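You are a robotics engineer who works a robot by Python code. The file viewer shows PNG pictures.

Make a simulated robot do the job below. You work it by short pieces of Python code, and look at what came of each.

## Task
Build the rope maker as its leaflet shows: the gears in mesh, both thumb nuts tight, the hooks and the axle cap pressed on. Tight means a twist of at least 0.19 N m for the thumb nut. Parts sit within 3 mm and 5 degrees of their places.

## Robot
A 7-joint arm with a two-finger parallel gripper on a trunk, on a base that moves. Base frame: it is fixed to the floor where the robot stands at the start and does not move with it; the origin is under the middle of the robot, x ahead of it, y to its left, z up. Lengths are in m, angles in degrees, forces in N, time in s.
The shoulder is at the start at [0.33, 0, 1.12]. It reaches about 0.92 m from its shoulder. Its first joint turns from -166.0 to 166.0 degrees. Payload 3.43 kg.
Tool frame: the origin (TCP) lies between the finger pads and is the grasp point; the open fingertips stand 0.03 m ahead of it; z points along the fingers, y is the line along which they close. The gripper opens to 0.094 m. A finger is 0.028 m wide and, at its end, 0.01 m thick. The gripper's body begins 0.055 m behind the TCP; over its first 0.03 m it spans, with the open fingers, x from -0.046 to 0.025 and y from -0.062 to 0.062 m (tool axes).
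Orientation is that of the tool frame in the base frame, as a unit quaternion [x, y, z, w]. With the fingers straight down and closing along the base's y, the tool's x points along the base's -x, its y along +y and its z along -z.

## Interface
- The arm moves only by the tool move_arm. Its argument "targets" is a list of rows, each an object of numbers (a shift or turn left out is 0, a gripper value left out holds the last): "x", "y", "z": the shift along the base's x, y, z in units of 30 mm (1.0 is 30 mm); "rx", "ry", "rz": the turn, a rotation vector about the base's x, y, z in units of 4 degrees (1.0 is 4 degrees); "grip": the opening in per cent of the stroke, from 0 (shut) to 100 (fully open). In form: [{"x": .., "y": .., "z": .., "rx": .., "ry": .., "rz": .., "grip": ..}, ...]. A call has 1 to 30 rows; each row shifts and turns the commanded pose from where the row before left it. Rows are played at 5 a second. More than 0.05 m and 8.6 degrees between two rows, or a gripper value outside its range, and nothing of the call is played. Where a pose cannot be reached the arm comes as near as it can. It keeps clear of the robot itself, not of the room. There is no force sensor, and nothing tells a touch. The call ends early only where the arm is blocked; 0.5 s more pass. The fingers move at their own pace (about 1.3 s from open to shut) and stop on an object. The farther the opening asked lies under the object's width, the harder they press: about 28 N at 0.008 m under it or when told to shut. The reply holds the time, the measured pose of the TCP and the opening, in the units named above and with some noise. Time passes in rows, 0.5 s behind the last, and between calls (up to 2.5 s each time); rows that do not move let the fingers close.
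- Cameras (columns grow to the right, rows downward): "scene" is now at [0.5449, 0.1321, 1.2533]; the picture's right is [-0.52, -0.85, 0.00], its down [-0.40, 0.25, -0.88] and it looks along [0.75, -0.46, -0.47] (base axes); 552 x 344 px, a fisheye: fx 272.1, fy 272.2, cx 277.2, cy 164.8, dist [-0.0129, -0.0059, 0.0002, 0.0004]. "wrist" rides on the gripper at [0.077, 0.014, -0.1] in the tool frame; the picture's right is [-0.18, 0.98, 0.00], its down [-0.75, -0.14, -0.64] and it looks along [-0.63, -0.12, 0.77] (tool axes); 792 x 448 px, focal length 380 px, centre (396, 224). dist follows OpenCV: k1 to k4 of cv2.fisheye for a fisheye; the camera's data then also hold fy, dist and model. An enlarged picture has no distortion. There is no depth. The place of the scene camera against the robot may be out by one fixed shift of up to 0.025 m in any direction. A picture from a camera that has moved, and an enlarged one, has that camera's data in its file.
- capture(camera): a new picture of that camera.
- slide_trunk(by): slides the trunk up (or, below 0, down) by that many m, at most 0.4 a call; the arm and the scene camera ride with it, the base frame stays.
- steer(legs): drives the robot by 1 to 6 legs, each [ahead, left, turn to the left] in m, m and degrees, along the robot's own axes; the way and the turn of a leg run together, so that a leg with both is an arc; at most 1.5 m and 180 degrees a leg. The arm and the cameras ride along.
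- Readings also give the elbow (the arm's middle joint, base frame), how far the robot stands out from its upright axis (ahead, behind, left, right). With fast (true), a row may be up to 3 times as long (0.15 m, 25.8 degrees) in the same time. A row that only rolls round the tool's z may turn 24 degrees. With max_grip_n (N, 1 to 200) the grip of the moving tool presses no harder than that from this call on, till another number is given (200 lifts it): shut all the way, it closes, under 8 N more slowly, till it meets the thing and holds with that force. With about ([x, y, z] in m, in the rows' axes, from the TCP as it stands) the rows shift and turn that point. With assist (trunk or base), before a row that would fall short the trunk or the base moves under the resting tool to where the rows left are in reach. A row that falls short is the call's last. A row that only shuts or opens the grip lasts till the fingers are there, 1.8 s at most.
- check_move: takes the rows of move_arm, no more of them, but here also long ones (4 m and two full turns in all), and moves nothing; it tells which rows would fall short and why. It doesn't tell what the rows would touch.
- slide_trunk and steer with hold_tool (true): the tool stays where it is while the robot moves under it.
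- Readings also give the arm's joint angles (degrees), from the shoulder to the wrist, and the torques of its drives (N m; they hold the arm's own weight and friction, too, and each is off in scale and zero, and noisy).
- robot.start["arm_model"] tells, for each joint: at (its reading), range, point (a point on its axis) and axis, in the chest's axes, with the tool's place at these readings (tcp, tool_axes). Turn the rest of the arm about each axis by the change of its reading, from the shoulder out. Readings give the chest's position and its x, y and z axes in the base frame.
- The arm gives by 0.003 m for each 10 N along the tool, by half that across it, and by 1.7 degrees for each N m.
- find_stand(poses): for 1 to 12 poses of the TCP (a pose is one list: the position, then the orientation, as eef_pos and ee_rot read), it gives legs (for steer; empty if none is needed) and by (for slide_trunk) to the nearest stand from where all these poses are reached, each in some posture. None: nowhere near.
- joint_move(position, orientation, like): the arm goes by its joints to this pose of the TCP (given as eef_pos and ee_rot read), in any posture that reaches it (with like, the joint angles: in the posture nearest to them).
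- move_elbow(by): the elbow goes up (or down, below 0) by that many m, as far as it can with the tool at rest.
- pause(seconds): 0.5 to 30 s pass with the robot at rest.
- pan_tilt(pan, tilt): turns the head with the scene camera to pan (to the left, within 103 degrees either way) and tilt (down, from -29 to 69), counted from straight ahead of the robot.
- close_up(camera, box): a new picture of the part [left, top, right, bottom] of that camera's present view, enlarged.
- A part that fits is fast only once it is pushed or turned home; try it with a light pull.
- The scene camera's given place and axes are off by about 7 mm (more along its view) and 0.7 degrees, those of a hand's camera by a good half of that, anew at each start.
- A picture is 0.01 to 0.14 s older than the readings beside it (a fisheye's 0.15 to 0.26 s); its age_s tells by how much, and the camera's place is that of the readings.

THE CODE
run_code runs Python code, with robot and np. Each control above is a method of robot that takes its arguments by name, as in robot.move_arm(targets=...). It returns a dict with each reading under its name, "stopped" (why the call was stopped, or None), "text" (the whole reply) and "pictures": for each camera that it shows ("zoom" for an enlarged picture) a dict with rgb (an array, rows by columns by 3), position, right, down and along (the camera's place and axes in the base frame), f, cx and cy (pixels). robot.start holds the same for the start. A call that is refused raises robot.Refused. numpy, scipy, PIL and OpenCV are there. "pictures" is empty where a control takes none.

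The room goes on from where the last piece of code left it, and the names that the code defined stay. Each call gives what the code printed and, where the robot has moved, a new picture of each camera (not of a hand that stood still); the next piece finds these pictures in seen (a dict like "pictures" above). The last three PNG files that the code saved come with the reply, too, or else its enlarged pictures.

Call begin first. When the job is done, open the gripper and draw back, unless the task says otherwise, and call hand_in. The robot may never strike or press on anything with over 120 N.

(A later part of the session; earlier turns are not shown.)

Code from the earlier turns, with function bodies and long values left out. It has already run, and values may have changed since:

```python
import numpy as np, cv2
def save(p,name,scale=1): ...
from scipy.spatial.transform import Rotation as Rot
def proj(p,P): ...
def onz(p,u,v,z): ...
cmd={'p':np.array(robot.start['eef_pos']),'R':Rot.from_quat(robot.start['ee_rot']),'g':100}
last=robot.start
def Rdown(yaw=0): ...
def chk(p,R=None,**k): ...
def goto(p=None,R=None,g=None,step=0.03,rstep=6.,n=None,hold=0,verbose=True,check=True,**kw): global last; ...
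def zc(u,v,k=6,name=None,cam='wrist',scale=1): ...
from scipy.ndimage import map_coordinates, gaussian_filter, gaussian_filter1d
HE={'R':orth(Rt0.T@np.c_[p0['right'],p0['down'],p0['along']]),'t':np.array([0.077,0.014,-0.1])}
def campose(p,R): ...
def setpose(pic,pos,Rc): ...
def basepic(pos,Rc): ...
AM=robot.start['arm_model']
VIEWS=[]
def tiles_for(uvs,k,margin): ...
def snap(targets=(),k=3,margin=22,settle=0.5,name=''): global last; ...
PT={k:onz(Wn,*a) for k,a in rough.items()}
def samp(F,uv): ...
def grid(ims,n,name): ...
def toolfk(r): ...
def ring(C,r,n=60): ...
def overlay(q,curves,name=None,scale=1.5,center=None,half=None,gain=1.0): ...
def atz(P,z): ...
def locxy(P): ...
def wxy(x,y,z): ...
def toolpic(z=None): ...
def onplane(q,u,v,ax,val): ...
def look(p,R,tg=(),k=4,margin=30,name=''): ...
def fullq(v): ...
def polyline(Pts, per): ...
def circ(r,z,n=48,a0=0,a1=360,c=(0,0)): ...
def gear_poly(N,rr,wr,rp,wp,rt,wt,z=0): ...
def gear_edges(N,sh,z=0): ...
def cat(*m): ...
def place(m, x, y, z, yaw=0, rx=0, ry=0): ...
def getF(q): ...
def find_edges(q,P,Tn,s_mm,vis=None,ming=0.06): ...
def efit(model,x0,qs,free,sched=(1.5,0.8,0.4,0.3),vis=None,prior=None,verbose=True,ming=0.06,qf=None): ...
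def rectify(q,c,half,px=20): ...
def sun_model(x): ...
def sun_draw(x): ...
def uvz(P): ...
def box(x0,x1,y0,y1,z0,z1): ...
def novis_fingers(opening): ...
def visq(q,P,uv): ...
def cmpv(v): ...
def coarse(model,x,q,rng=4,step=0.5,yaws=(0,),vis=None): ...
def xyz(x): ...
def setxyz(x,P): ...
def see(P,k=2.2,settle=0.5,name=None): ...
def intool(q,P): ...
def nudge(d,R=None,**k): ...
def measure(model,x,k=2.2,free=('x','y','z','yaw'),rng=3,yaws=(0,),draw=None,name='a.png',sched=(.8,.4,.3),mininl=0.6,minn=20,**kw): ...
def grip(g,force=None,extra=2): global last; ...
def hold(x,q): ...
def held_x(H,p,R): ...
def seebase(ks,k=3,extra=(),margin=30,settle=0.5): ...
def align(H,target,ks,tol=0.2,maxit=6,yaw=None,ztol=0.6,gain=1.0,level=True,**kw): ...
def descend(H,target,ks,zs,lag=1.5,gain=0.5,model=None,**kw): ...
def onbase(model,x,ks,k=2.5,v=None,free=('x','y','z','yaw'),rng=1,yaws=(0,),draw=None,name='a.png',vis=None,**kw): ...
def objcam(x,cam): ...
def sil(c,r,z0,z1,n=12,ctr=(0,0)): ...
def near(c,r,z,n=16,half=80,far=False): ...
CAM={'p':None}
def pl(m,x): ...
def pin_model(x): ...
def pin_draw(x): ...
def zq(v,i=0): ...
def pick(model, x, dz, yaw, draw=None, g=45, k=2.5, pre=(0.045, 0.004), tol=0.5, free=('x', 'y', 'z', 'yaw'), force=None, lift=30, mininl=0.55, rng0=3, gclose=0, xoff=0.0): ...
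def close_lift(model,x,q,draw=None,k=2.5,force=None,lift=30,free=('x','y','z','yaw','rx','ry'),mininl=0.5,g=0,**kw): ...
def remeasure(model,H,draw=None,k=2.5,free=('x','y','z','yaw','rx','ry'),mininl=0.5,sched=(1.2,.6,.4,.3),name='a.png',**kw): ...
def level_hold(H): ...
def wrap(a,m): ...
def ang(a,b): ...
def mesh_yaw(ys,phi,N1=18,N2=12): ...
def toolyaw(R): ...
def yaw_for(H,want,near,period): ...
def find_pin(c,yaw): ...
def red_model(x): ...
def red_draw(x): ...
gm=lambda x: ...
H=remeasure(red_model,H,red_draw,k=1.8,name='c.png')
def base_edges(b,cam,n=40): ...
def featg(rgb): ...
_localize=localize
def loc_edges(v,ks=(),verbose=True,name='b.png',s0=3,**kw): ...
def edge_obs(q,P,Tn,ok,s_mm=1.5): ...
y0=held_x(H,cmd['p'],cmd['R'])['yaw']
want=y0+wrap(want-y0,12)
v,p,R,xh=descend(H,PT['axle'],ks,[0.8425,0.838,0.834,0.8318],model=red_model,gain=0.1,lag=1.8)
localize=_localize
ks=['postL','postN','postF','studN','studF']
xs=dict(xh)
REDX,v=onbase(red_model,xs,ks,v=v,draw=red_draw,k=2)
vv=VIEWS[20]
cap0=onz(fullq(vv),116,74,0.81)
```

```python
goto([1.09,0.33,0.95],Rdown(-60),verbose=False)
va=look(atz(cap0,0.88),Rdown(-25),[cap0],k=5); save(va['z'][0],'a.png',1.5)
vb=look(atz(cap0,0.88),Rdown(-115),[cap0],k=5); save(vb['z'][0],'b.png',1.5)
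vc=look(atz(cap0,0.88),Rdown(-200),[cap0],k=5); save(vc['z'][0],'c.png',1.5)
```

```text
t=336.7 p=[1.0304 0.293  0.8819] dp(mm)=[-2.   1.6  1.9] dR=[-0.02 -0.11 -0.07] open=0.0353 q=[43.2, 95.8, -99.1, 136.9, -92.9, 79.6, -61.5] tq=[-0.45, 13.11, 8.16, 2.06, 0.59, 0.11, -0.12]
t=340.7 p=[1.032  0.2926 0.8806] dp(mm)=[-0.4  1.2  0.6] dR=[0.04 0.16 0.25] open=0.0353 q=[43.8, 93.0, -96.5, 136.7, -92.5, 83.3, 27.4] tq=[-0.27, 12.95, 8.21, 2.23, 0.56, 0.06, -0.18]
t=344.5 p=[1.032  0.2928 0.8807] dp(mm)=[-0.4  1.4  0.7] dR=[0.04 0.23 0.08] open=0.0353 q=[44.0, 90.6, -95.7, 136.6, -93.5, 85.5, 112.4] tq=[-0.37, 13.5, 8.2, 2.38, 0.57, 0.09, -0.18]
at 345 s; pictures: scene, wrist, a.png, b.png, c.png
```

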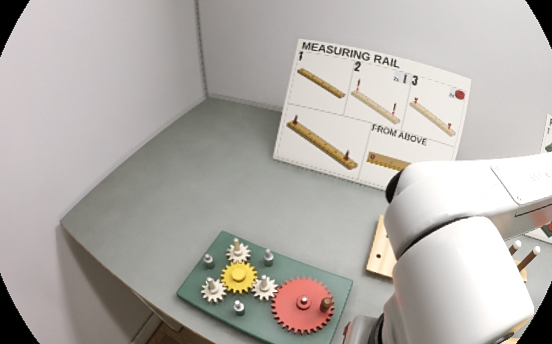

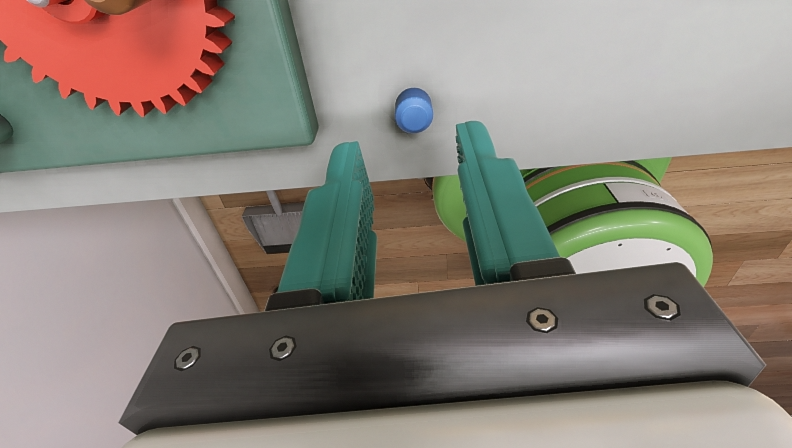

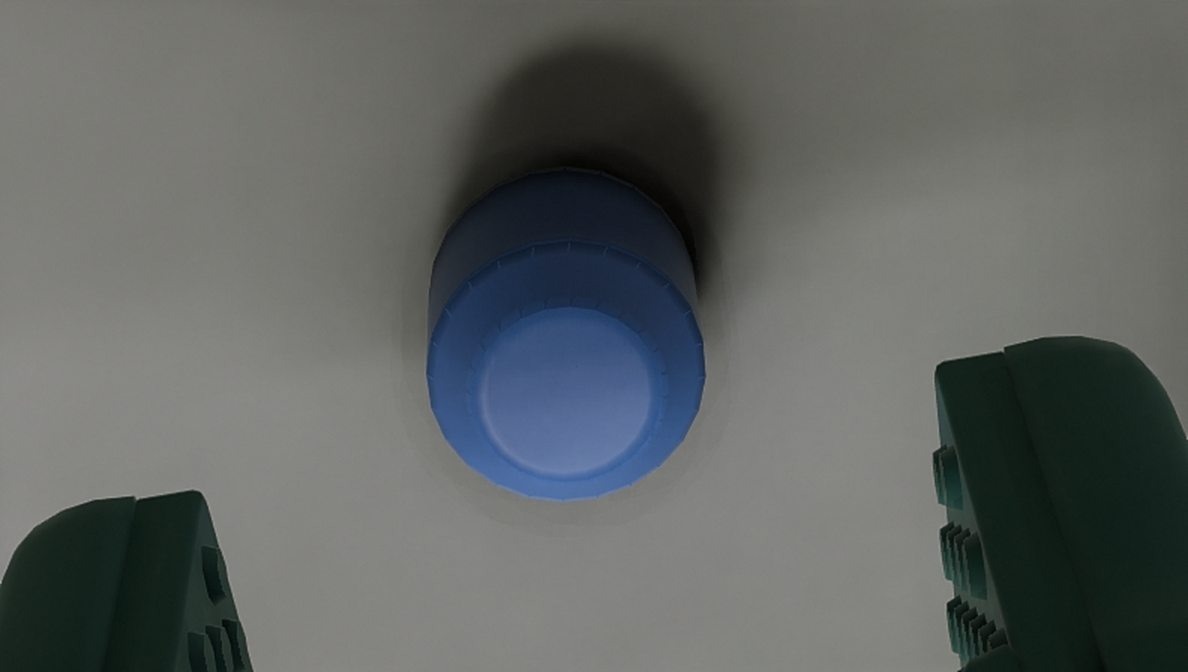

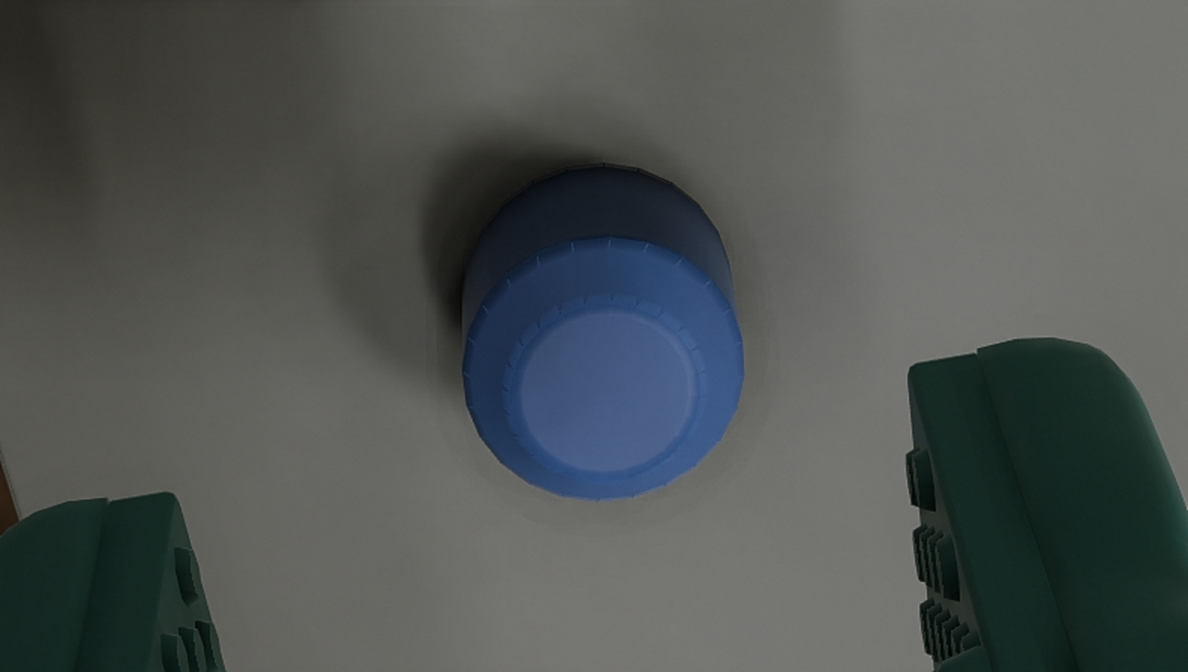

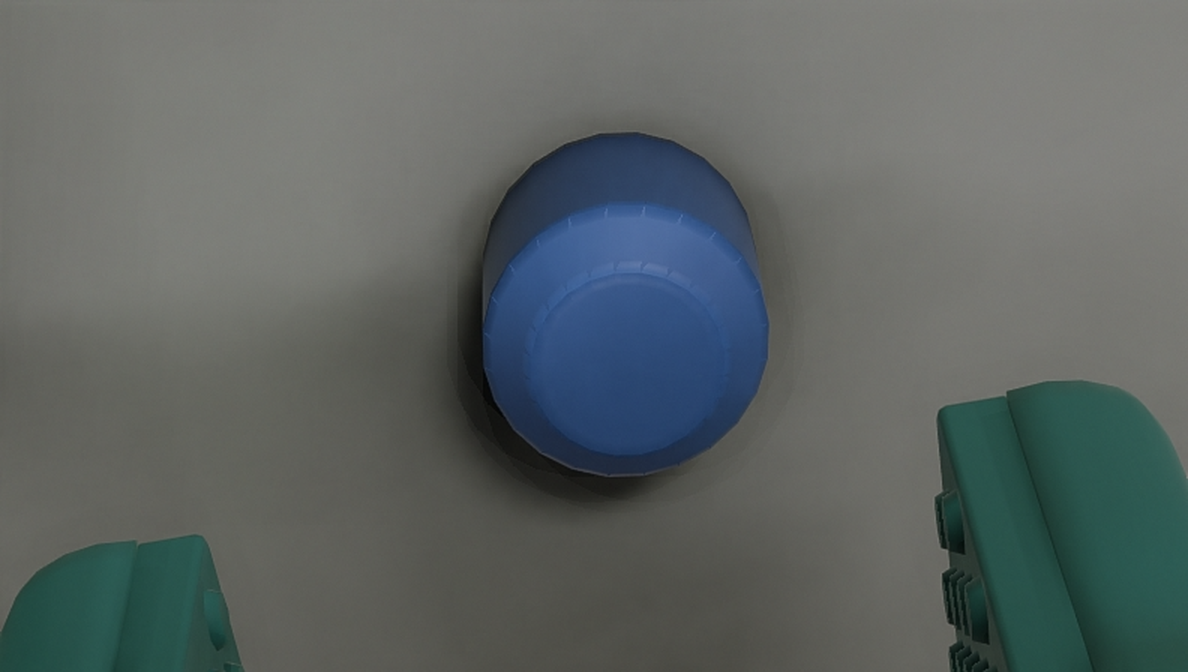

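```python
def cap_model(x):
    c=objcam(x,CAM['p'])
    return pl(cat(circ(x['r'],x['h'],48),near(c,x['r'],x['h0'],24,75)),x)
def scalefit(model,x,vs,free,shape,sched=(1,.6,.3,.2),rng=2):
    res=[]
    for v in vs:
        q=zq(v); xi=efit(model,coarse(model,x,q,rng=rng,step=0.25,vis=visq),[q],free,vis=visq,sched=sched); res.append((q,xi))
    f=lambda k:np.array([q['position']+(xyz(xi)-q['position'])*k for q,xi in res])*1e3
    ks_=np.linspace(0.95,1.05,201); k=ks_[np.argmin([f(k).std(0).dot(f(k).std(0)) for k in ks_])]
    print('scale',k,f(k)); xo=setxyz(res[-1][1],f(k).mean(0)/1e3)
    for n in shape: xo[n]=float(np.mean([xi[n] for q,xi in res])*k)
    print({n:round(xo[n],2) for n in shape}); return xo,res
q=zq(va); c=onz(q,566/1.5,371/1.5,0.812); e=onz(q,705/1.5,371/1.5,0.812); print(c,np.linalg.norm(e-c))
x=dict(x=c[0]*1e3,y=c[1]*1e3,z=800,r=9,h=12,h0=0.3,yaw=0,rx=0,ry=0)
x,res=scalefit(cap_model,x,[va,vb,vc],['x','y','z','h'],['r','h'])
ims=[]
for q,xi in res:
    CAM['p']=q['position']; ims.append(overlay(q,[cap_model(xi)[0],pl(circ(6,xi['h']+3),xi)[0]],scale=1.8,center=xyz(xi)+[0,0,.007],half=135))
grid(ims,3,'a.png')
```

```text
[1.0326 0.289  0.812 ] 0.008979926209339847
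{'x': 1032.92, 'y': 288.8, 'z': 799.4, 'h': 12.29} sd [0.08 0.05 0.23 0.08] n 72 inl 64 med 0.027
{'x': 1031.52, 'y': 288.91, 'z': 797.83, 'h': 11.97} sd [0.04 0.08 0.24 0.08] n 72 inl 66 med 0.024
{'x': 1031.41, 'y': 289.73, 'z': 799.1, 'h': 12.12} sd [0.07 0.03 0.23 0.07] n 72 inl 67 med 0.028
scale 0.9895 [[1032.184   289.2586  801.334 ]
 [1031.9285  289.6541  799.7441]
 [1032.1415  289.4051  801.0048]]
{'r': 8.91, 'h': 12.0}
at 345 s; pictures: a.png
```

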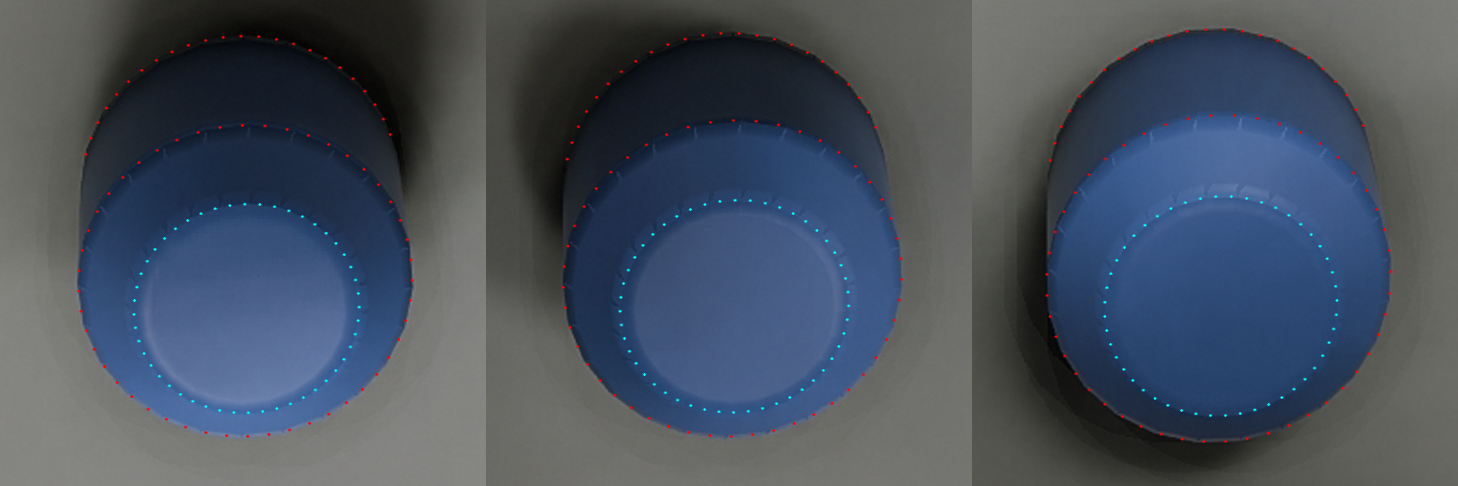

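```python
x.update(r=8.93,h=12.03); x['z']=800.3; CAP=dict(x)
goto(atz(xyz(x),0.88),Rdown(-115),verbose=False)
x,q=pick(cap_model,x,0.032,-115,g=36,k=5,pre=(0.03,0.004),free=('x','y','z'),tol=0.4,mininl=0.6)
```

```text
{'x': 1032.02, 'y': 289.24, 'z': 799.85} sd [0.04 0.07 0.15] n 72 inl 57 med 0.035
in tool [-1.57  1.93 61.5 ] open 0.033 nvis 72
{'x': 1031.0, 'y': 288.7, 'z': 798.5} sd [0.04 0.07 0.13] n 72 inl 58 med 0.044
in tool [-0.04 -0.13 40.56] open 0.033 nvis 72
{'x': 1031.2, 'y': 288.39, 'z': 798.48} sd [0.04 0.07 0.13] n 71 inl 55 med 0.04
in tool [-1.58 -0.48 31.35] open 0.033 nvis 72
{'x': 1031.46, 'y': 289.22, 'z': 798.7} sd [0.04 0.07 0.13] n 72 inl 57 med 0.045
in tool [ 0.12  0.23 31.33] open 0.033 nvis 72
at 353 s; pictures: scene, wrist, a.png
```

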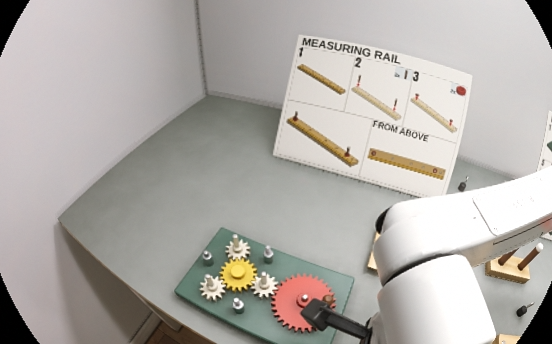

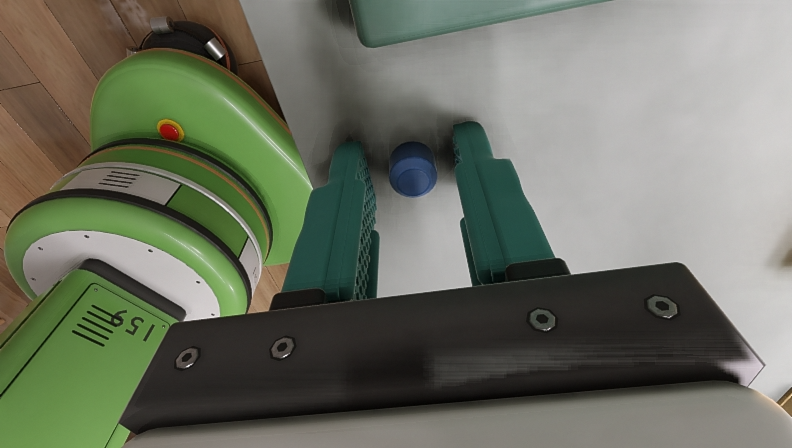

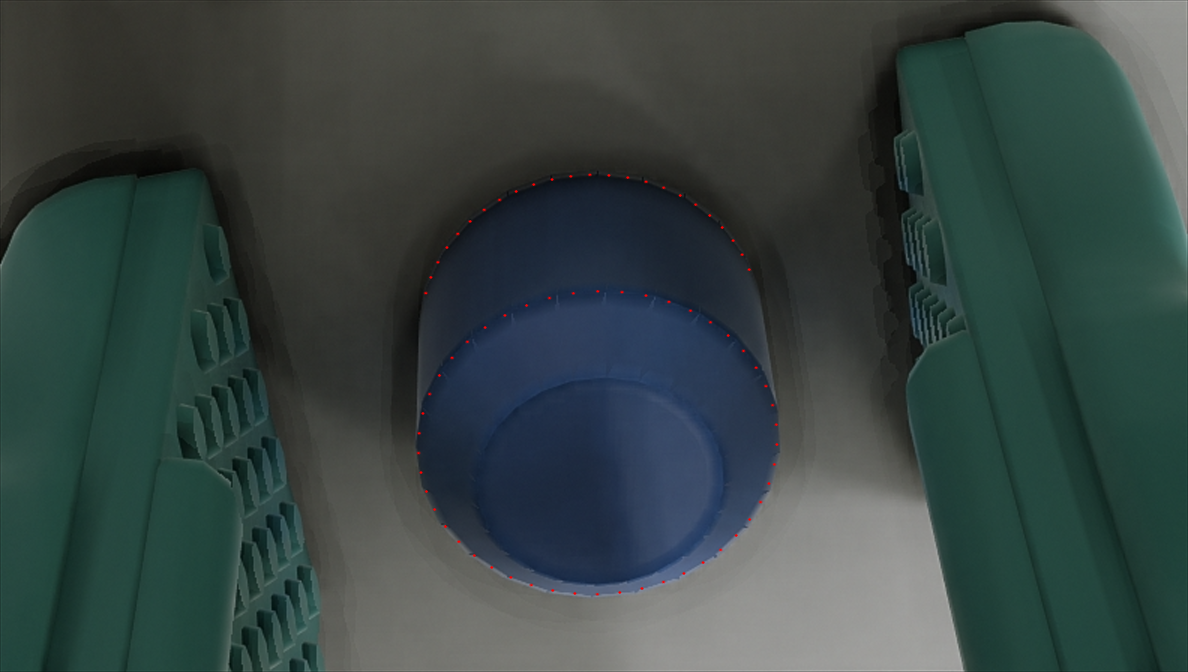

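```python
def to_z(x,q,z):
    P=xyz(x); o=q['position']; return setxyz(x,o+(P-o)*(z*1e-3-o[2])/(P[2]-o[2]))
x=to_z(x,q,800.2); print(xyz(x),intool(q,xyz(x)))
nudge((xyz(x)+[0,0,0.032]-q['tool'][0])*1e3,verbose=False)
x,q=measure(cap_model,x,k=5,free=('x','y','z'),rng=1.5); x=to_z(x,q,800.2); print(xyz(x),intool(q,xyz(x)))
H=close_lift(cap_model,x,q,k=5,free=('x','y'),mininl=0.4)
```

```text
[1.0319 0.29   0.8002] [ 0.9965  0.319  29.8279]
{'x': 1031.7, 'y': 288.98, 'z': 798.79} sd [0.04 0.07 0.13] n 72 inl 60 med 0.05
in tool [ 0.06 -0.25 32.71] open 0.033 nvis 72
[1.0321 0.2897 0.8002] [ 0.8797 -0.1578 31.2964]
t=355.7 p=[1.0322 0.2894 0.8322] dp(mm)=[-0.6  2.7  1.3] dR=[-0.16  0.04  0.25] open=0.0164 q=[43.7, 90.0, -102.9, 135.7, -99.2, 81.2, 27.3] tq=[-0.36, 13.13, 8.04, 3.08, 0.54, 0.06, -0.14]
{'x': 1030.99, 'y': 289.65} sd [0.02 0.02] n 50 inl 35 med 0.053
held at [ 0.9182  0.0321 31.2963] axis in tool [-0.0028  0.0012 -1.    ] nvis 53 open 0.0164
at 358 s; pictures: scene, wrist, a.png
```

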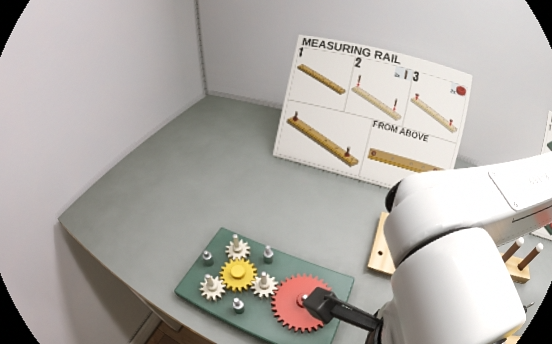

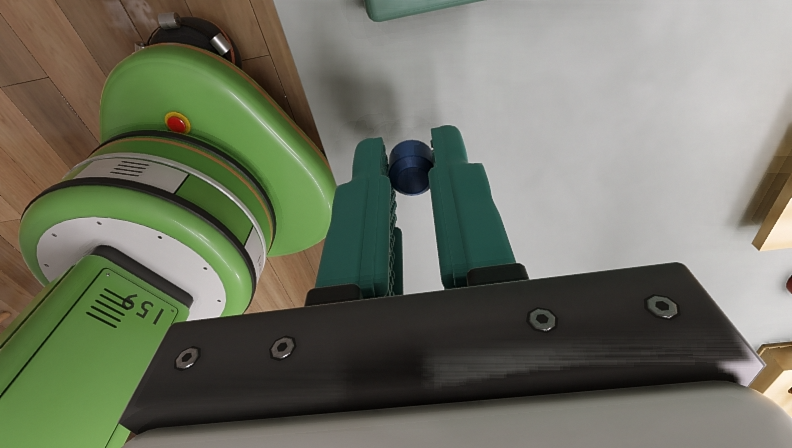

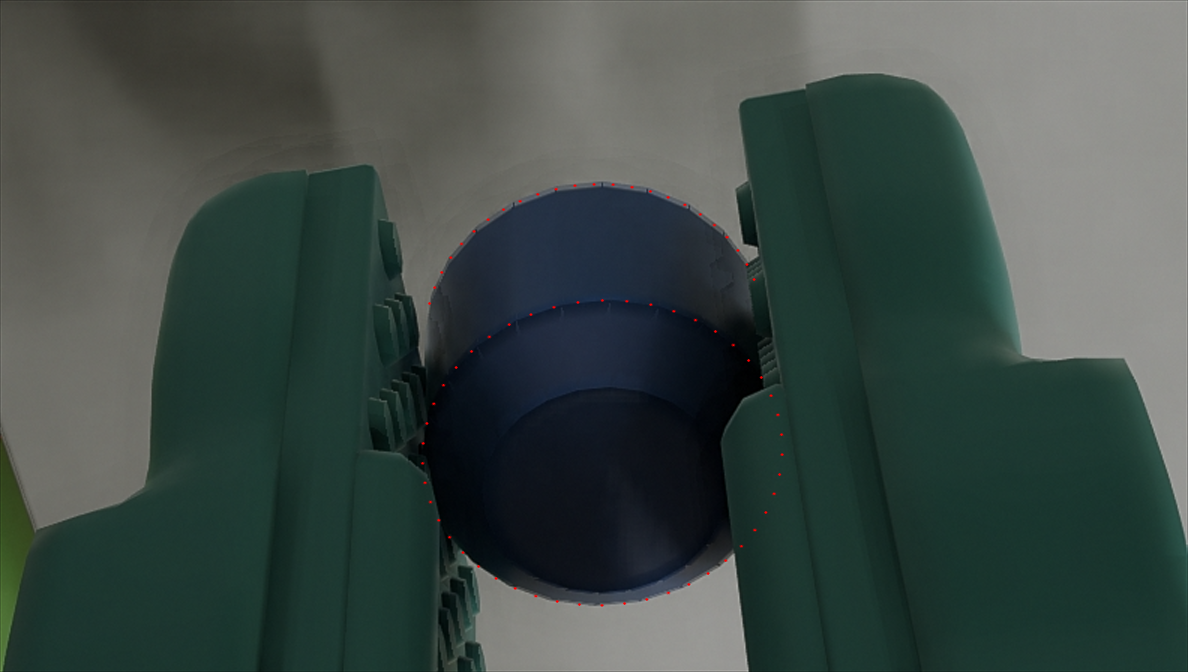

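```python
H['t']=np.array([0.00065,0.0,0.0317]); H=level_hold(H)
def loc_part(model,X,k,vis=None,minin=60,rng=0,free=('x','y','z','yaw')):
    def f(v,ks=(),verbose=True,name='b.png',**kw):
        v['pos'],v['Rc']=campose(*toolfk(v['r'])); uv=proj(basepic(v['pos'],v['Rc']),xyz(X)); v['z'].append(zc(uv[0],uv[1],k)); q=zq(v,-1)
        x=coarse(model,X,q,rng=1.5,step=0.3,vis=vis or visq)
        x=efit(model,x,[q],list(free),vis=vis or visq,sched=(1,.5,.3),verbose=verbose)
        if name: overlay(q,[model(x)[0]],name,scale=1)
        if x['_inl']<minin: raise RuntimeError('bad loc %d'%x['_inl'])
        d=xyz(X)-xyz(x); v['pos']=v['pos']+d; v['obs']={}; v['fit']=x
        if verbose: print('shift',d*1e3,'dyaw',x['yaw']-X['yaw'])
        M=v['Rc']@HE['R'].T; return v['pos']-M@HE['t'],Rot.from_matrix(M)
    return f
REDA=setxyz(REDX,atz(PT['axle'],0.8325)+[-0.0001,-0.0001,0])
def seebase(ks,k=3,extra=(),margin=30,settle=0.5):
    v=snap((),settle=settle); v['pos'],v['Rc']=campose(*toolfk(v['r'])); q=zq(v,None)
    if len(ks):
        P=np.array([PT[a] for a in ks]); P=P[visq(q,P,None)]
        if len(P):
            for c in tiles_for(proj(q,P),k,margin): v['z'].append(zc(c[0],c[1],k))
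    return v
goto(atz(cmd['p'],0.93),verbose=False)
goto(atz(PT['axle'],0.93),Rdown(-112),step=0.02)
localize=loc_part(red_model,REDA,2)
v=seebase(['c1','c2']); p1,R1=loc_edges(v,name=None); p,R=localize(v); print((p-p1)*1e3)
ax=zc(*proj(zq(v,None),PT['axle']),5); overlay(setpose(ax,v['pos'],v['Rc']),[ring(PT['axle'],0.004,24)],'c.png')
v,p,R,xh=align(H,atz(PT['axle'],0.8548),[],tol=0.35,gain=0.8,maxit=7,ztol=1.0)
```

```text
t=361.0 p=[1.1381 0.3631 0.9306] dp(mm)=[-1.   2.3  0.6] dR=[-0.16  0.03  0.14] open=0.0164 q=[31.8, 97.8, -90.7, 113.1, -83.1, 86.4, 12.6] tq=[0.04, 15.35, 10.11, 1.24, 0.51, 0.02, -0.1]
edges [ 0 13 27 22] med 0.027 tool-fk [ 0.58 -0.14  0.72] rot [ 0.01 -0.02 -0.09]
{'x': 1138.44, 'y': 360.74, 'z': 832.05, 'yaw': 19.98} sd [0.01 0.01 0.04 0.01] n 298 inl 280 med 0.017
shift [ 0.5235 -0.0265  0.4509] dyaw 0.08985343174291671
[-0.0612  0.1172 -0.2727]
err [  1.14  -2.77 -44.2 ] tilt -0.02 0.01 yaw 3.0 cmd-act [ 1.38 -2.17 -0.7 ] 0
err [ 0.16 -0.8  -9.8 ] tilt -0.02 -0.01 yaw 2.92 cmd-act [ 1.32 -2.42 -1.67] 0
err [-1.25 -0.65 -0.93] tilt -0.05 0.01 yaw 2.95 cmd-act [ 0.03 -2.92 -0.64] 0
err [-0.39  0.32 -0.55] tilt -0.07 -0.07 yaw 2.86 cmd-act [-0.07 -2.48 -1.  ] 0
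err [ 0.41  0.3  -0.16] tilt -0.01 0.03 yaw 2.86 cmd-act [ 0.37 -2.22 -1.05] 0
err [ 1.1  -0.85 -0.33] tilt -0.07 -0.05 yaw 2.95 cmd-act [ 1.42 -3.16 -1.35] 0
err [-0.35  0.21 -0.6 ] tilt -0.05 0.03 yaw 2.94 cmd-act [ 0.81 -2.77 -1.89] 0
at 370 s; pictures: scene, wrist, c.png, b.png
```

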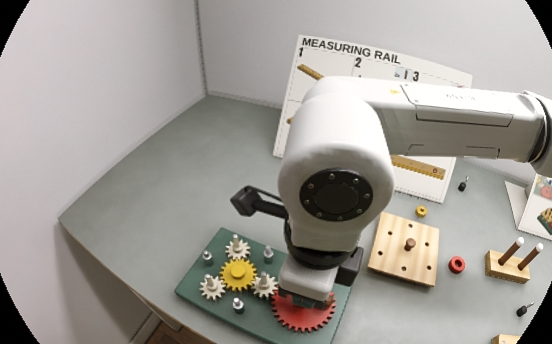

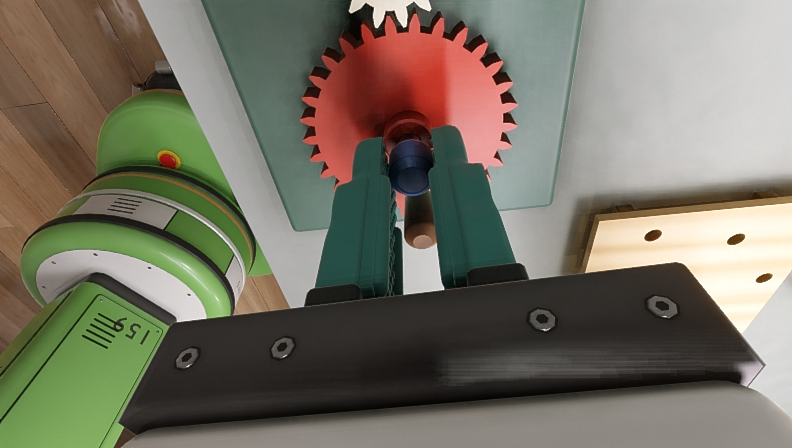

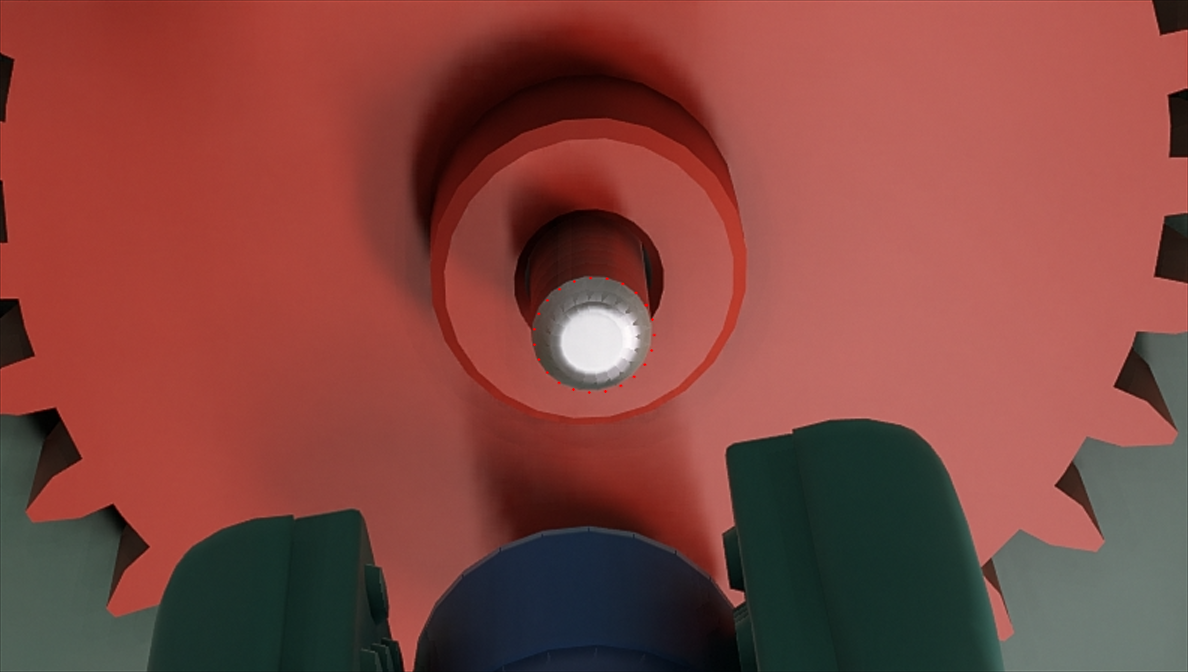

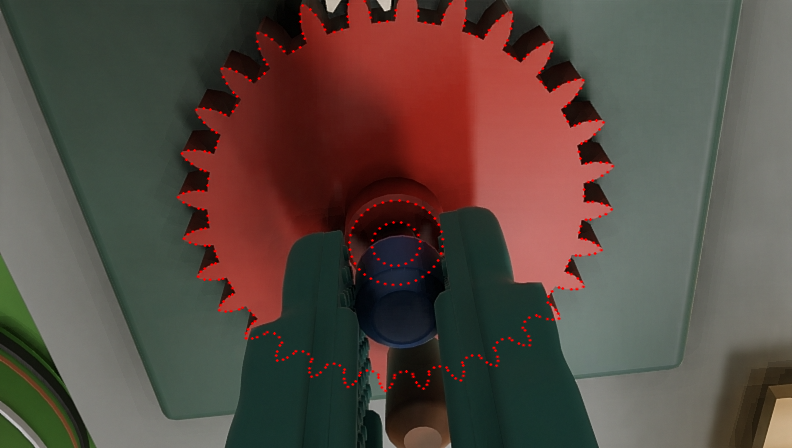

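```python
def jac(q):
    A=[np.array(a)/np.linalg.norm(a) for a in AM['axis']]; Cs=[np.array(c) for c in AM['point']]; p=np.array(AM['tcp'])
    for i in range(6,-1,-1):
        Ri=Rot.from_rotvec(A[i]*np.radians(q[i]-AM['at'][i])); c=Cs[i]
        p=c+Ri.apply(p-c)
        for j in range(i+1,7): A[j]=Ri.apply(A[j]); Cs[j]=c+Ri.apply(Cs[j]-c)
    return np.array([np.r_[np.cross(A[i],p-Cs[i]),A[i]] for i in range(7)])
def tq(n=4):
    global last
    T=[]
    for i in range(n): last=robot.pause(seconds=0.5); T.append(last['joint torques'])
    return np.mean(T,0)
def force(t,t0):
    J=jac(last['joint angles']); w=1/np.array([.4,.5,.4,.3,.1,.1,.05])
    return np.linalg.lstsq(J[:,:3]*w[:,None],(np.array(t)-t0)*w,rcond=None)[0]  # force that the tool puts on the world
def press(H,target,steps,t0,model=None,k=5,gain=0.3,fmax=30,ks=(),free=('x','y','z'),name='a.png'):
    v=seebase(ks); p,R=localize(v,ks,verbose=False,name=None); xh=held_x(H,p,R)
    for dz in steps:
        e=(np.array(target)-xyz(xh))*1e3
        nudge([e[0]*gain,e[1]*gain,-dz],step=0.001,verbose=False)
        v=seebase(ks); p,R=localize(v,ks,verbose=False,name=None); xh=held_x(H,p,R); F=force(last['joint torques'],t0); s=''
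        if model is not None:
            uv=proj(zq(v,None),xyz(xh)); v['z'].append(zc(uv[0],uv[1],k)); q=zq(v,-1)
            xm=efit(model,xh,[q],list(free),vis=visq,sched=(1.5,.7,.3),verbose=False); sl=R.inv().apply(xyz(xm)-xyz(xh))*1e3
            s=' slip %s inl %d'%(np.round(sl,2),xm['_inl'])
            if name: overlay(q,[model(xh)[0]],name,scale=1.2)
        print('z %.2f xy %s cmd-act %s F %s'%(xh['z'],np.round((np.array(target)-xyz(xh))[:2]*1e3,2),np.round((cmd['p']-p)*1e3,2),np.round(F,1))+s)
        if abs(F[2])>fmax: break
    return v,p,R,xh
t0=tq(3); print(t0)
v,p,R,xh=press(H,PT['axle'],[2,2,2,2,2],t0,cap_model,fmax=12,free=('z',))
```

```text
[-0.29   15.72    9.93    1.6233  0.5667  0.08   -0.1467]
z 853.64 xy [-0.72  0.17] cmd-act [ 0.31 -2.75 -2.12] F [0.  0.  0.3] slip [-0. -0. -0.] inl 28
z 850.39 xy [-0.25  0.07] cmd-act [ 0.61 -2.81 -0.87] F [ 0.   0.1 -0. ] slip [ 0.   -0.    0.01] inl 28
z 848.72 xy [0.32 0.41] cmd-act [ 1.07 -2.33 -1.2 ] F [-0.8 -1.6 -0.7] slip [-0.    0.    0.03] inl 30
z 846.45 xy [-0.44  0.25] cmd-act [ 0.34 -2.41 -0.93] F [ 1.7 -1.2 -0.8] slip [0.   0.   0.33] inl 29
z 844.12 xy [-0.3   0.25] cmd-act [ 0.39 -2.37 -0.61] F [ 1.  -1.  -0.4] slip [0.   0.   0.03] inl 32
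at 378 s; pictures: scene, wrist, a.png
```

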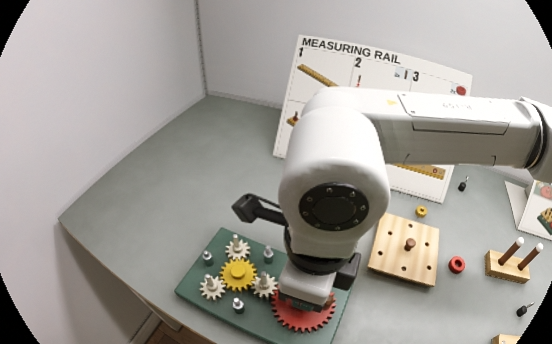

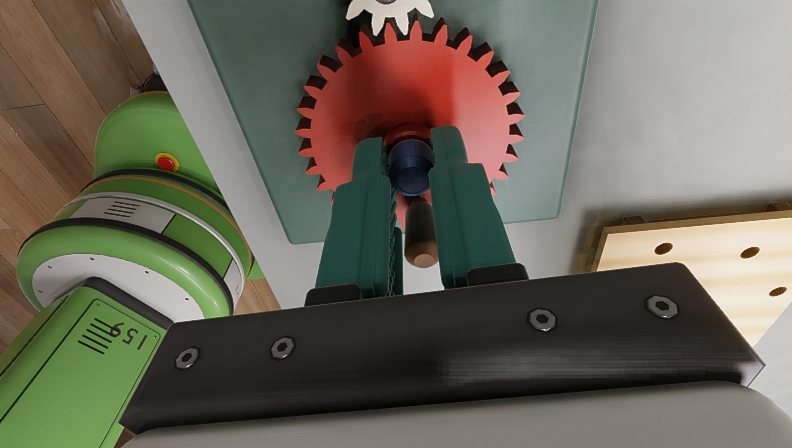

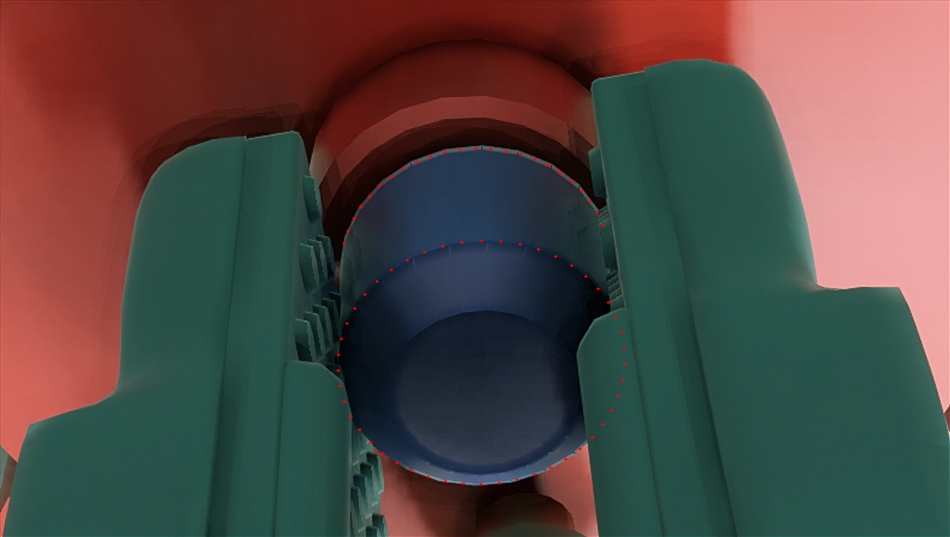

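```python
v,p,R,xh=press(H,PT['axle'],[1]*9,t0,cap_model,fmax=19,free=('z',),gain=0.2)
```

```text
z 842.87 xy [-0.24  0.27] cmd-act [ 0.44 -2.28 -0.35] F [ 0.8 -1.  -0.3] slip [-0.    0.    0.04] inl 36
z 841.90 xy [0.34 0.2 ] cmd-act [ 1.04 -2.36 -0.38] F [-1.  -0.3 -1.2] slip [ 0.   -0.    0.06] inl 40
z 841.87 xy [0.41 0.17] cmd-act [ 1.12 -2.34 -1.36] F [-0.3  0.1 -3.7] slip [ 0.   -0.    0.07] inl 43
z 841.87 xy [0.25 0.13] cmd-act [ 0.95 -2.36 -2.36] F [ 1.7  0.3 -5.8] slip [0.   0.   0.03] inl 38
z 841.93 xy [0.2  0.04] cmd-act [ 0.95 -2.43 -3.42] F [ 1.9  0.5 -8.4] slip [-0.   -0.   -0.07] inl 37
z 841.91 xy [ 0.17 -0.09] cmd-act [ 1.08 -2.4  -4.39] F [ -0.3  -1.5 -11.1] slip [ 0.   -0.   -0.03] inl 44
z 841.92 xy [ 0.18 -0.06] cmd-act [ 1.06 -2.49 -5.4 ] F [ -0.3   0.8 -12.4] slip [-0.   -0.   -0.19] inl 42
z 841.85 xy [ 0.18 -0.04] cmd-act [ 1.1  -2.49 -6.33] F [ -0.2   1.1 -12.9] slip [-0.   -0.   -0.25] inl 42
z 841.70 xy [ 0.2  -0.02] cmd-act [ 1.22 -2.43 -7.18] F [ -0.2   0.9 -15.1] slip [ 0.   -0.   -0.24] inl 45
at 389 s; pictures: scene, wrist, a.png
```

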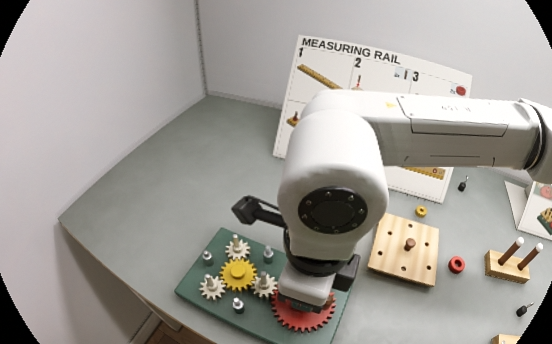

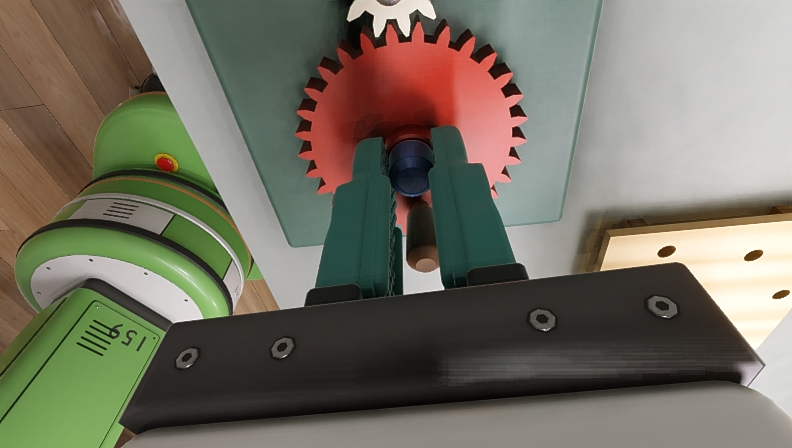

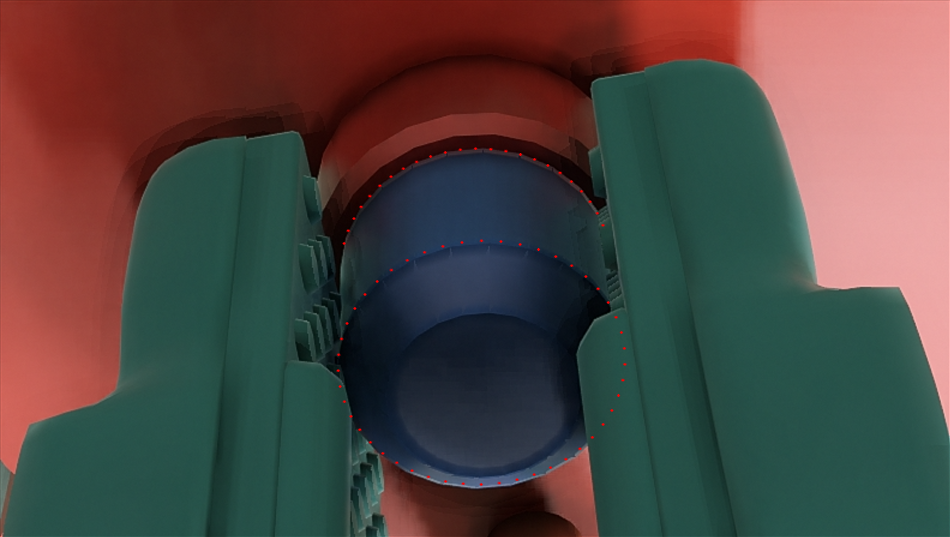

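```python
v,p,R,xh=press(H,PT['axle'],[-3,-3.5,-1,-1],t0,cap_model,fmax=30,free=('z',),gain=0.2)
```

```text
z 841.63 xy [ 0.17 -0.03] cmd-act [ 1.22 -2.58 -4.11] F [-0.3  0.5 -7.9] slip [-0.    0.   -0.37] inl 38
z 841.96 xy [ 0.02 -0.28] cmd-act [ 1.08 -2.71 -0.95] F [-0.3 -2.4 -1. ] slip [ 0.   -0.   -0.31] inl 35
z 841.94 xy [ 0.08 -0.16] cmd-act [ 1.25 -2.67  0.08] F [-2.3 -2.2 -1.3] slip [ 0.    0.   -0.08] inl 36
z 842.00 xy [ 0.09 -0.08] cmd-act [ 1.27 -2.64  1.02] F [-2.2 -2.2  3.8] slip [ 0.    0.   -0.18] inl 28
at 395 s; pictures: scene, wrist, a.png
```

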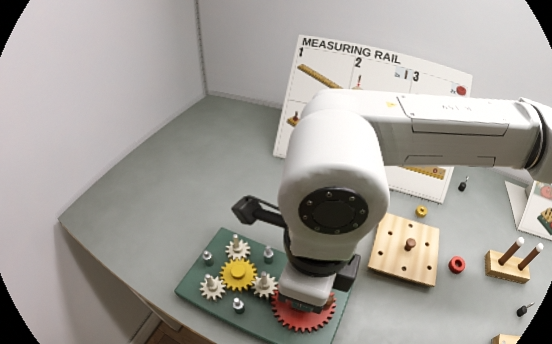

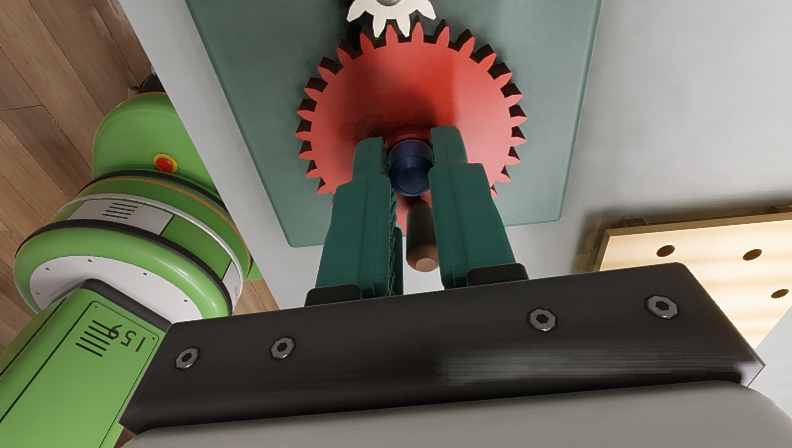

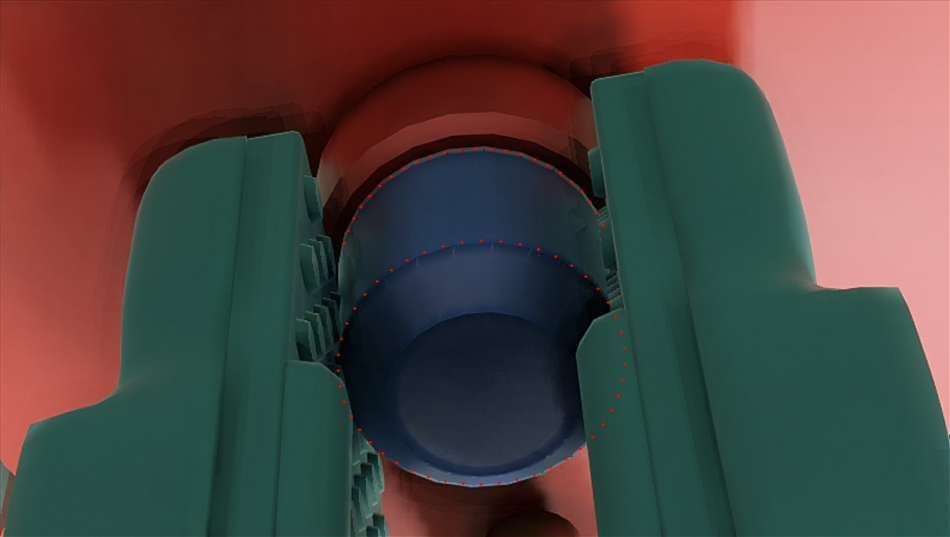

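```python
print(toolfk(last)[0])
nudge([-0.3,0.3,0],verbose=False)
v,p,R,xh=press(H,PT['axle'],[-0.8],t0,cap_model,fmax=30,free=('z',),gain=0.0); print(toolfk(last)[0])
v,p,R,xh=press(H,PT['axle'],[3,3,3,2],t0,cap_model,fmax=30,free=('z',),gain=0.0); print(toolfk(last)[0])
```

```text
[1.1386 0.3597 0.8734]
z 842.09 xy [ 0.2  -0.03] cmd-act [ 1.08 -2.3   1.73] F [-2.5 -2.6  6.1] slip [-0.   -0.    0.12] inl 31
[1.1386 0.3597 0.8734]
z 842.10 xy [ 0.15 -0.04] cmd-act [ 0.95 -2.21 -1.28] F [-0.3 -1.9 -1.2] slip [-0.    0.    0.27] inl 36
z 842.09 xy [ 0.16 -0.05] cmd-act [ 0.94 -2.28 -4.27] F [ 0.1  0.1 -8. ] slip [-0.    0.    0.28] inl 37
z 842.00 xy [ 0.19 -0.03] cmd-act [ 0.95 -2.36 -7.18] F [ -0.1   1.  -14.9] slip [ 0.   -0.    0.09] inl 30
z 841.85 xy [ 0.19 -0.07] cmd-act [ 1.   -2.35 -9.03] F [ -0.1   1.1 -17.2] slip [-0.    0.   -0.05] inl 27
[1.139  0.36   0.8727]
at 402 s; pictures: scene, wrist, a.png
```

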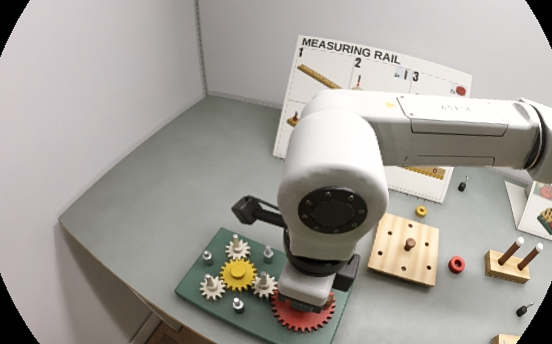

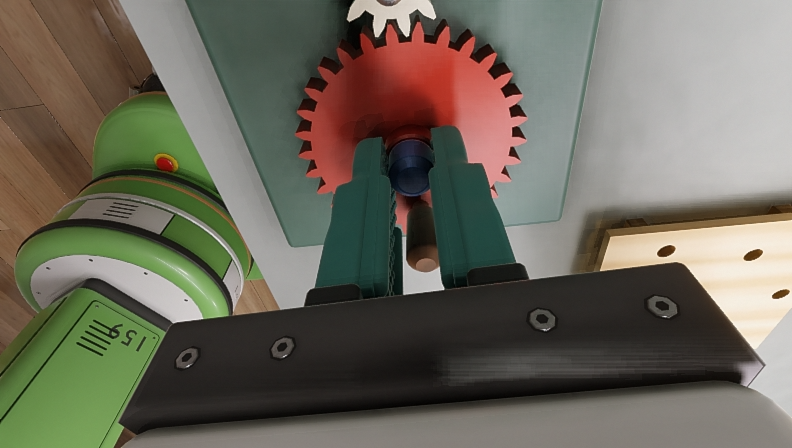

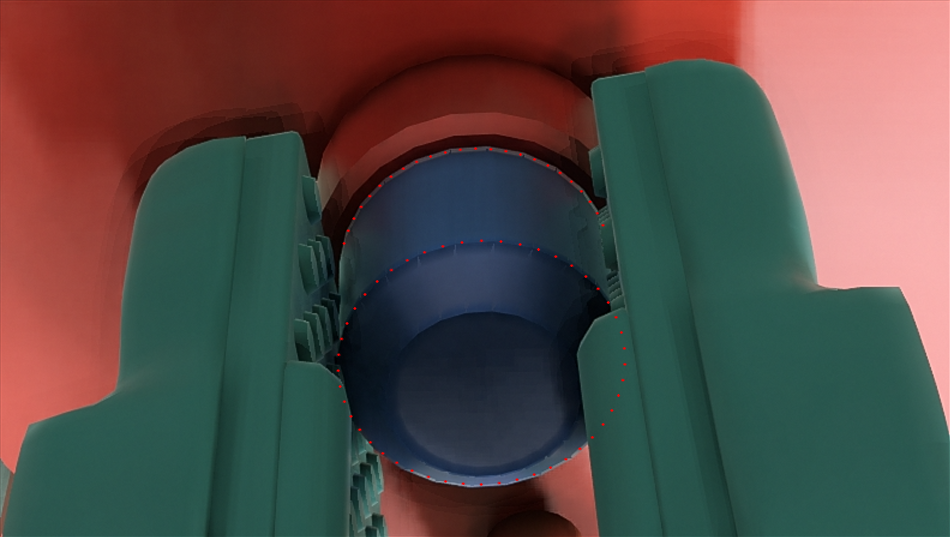

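```python
nudge([0,0,8],step=0.002,verbose=False); grip(35)
nudge([0,0,35],step=0.008,verbose=False)
goto(atz(cmd['p'],0.96),verbose=False)
pl0=np.array([1.245,0.163,0.82])
goto([1.19,0.2,0.98],Rdown(-40),g=60,verbose=False)
va=look([1.25,0.165,0.97],Rdown(-25),[pl0],k=1.8,margin=80); save(va['z'][0],'a.png',1.5)
vb=look([1.24,0.16,0.97],Rdown(-115),[pl0],k=1.8,margin=80); save(vb['z'][0],'b.png',1.5)
```

```text
t=403.6 p=[1.14   0.3592 0.872 ] dp(mm)=[ 0.4  1.2 -0.5] dR=[-0.06  0.1   0.14] open=0.0326 q=[31.7, 93.5, -96.7, 113.3, -89.4, 82.5, 12.9] tq=[-0.33, 15.26, 9.8, 1.56, 0.53, 0.05, -0.17]
t=410.2 p=[1.2477 0.1621 0.9716] dp(mm)=[-2.3 -2.9  1.6] dR=[-0.2   0.16  0.18] open=0.0568 q=[53.8, 94.5, -83.6, 96.6, -84.8, 96.1, -112.1] tq=[-0.17, 18.24, 10.42, 1.52, 0.57, 0.06, -0.12]
t=414.0 p=[1.2377 0.1612 0.9699] dp(mm)=[-2.3  1.2 -0.1] dR=[-0.28  0.23  0.09] open=0.0568 q=[55.5, 97.8, -86.7, 98.8, -81.8, 92.3, -21.5] tq=[-0.37, 17.28, 10.4, 0.84, 0.56, 0.08, -0.19]
at 414 s; pictures: scene, wrist, a.png, b.png
```

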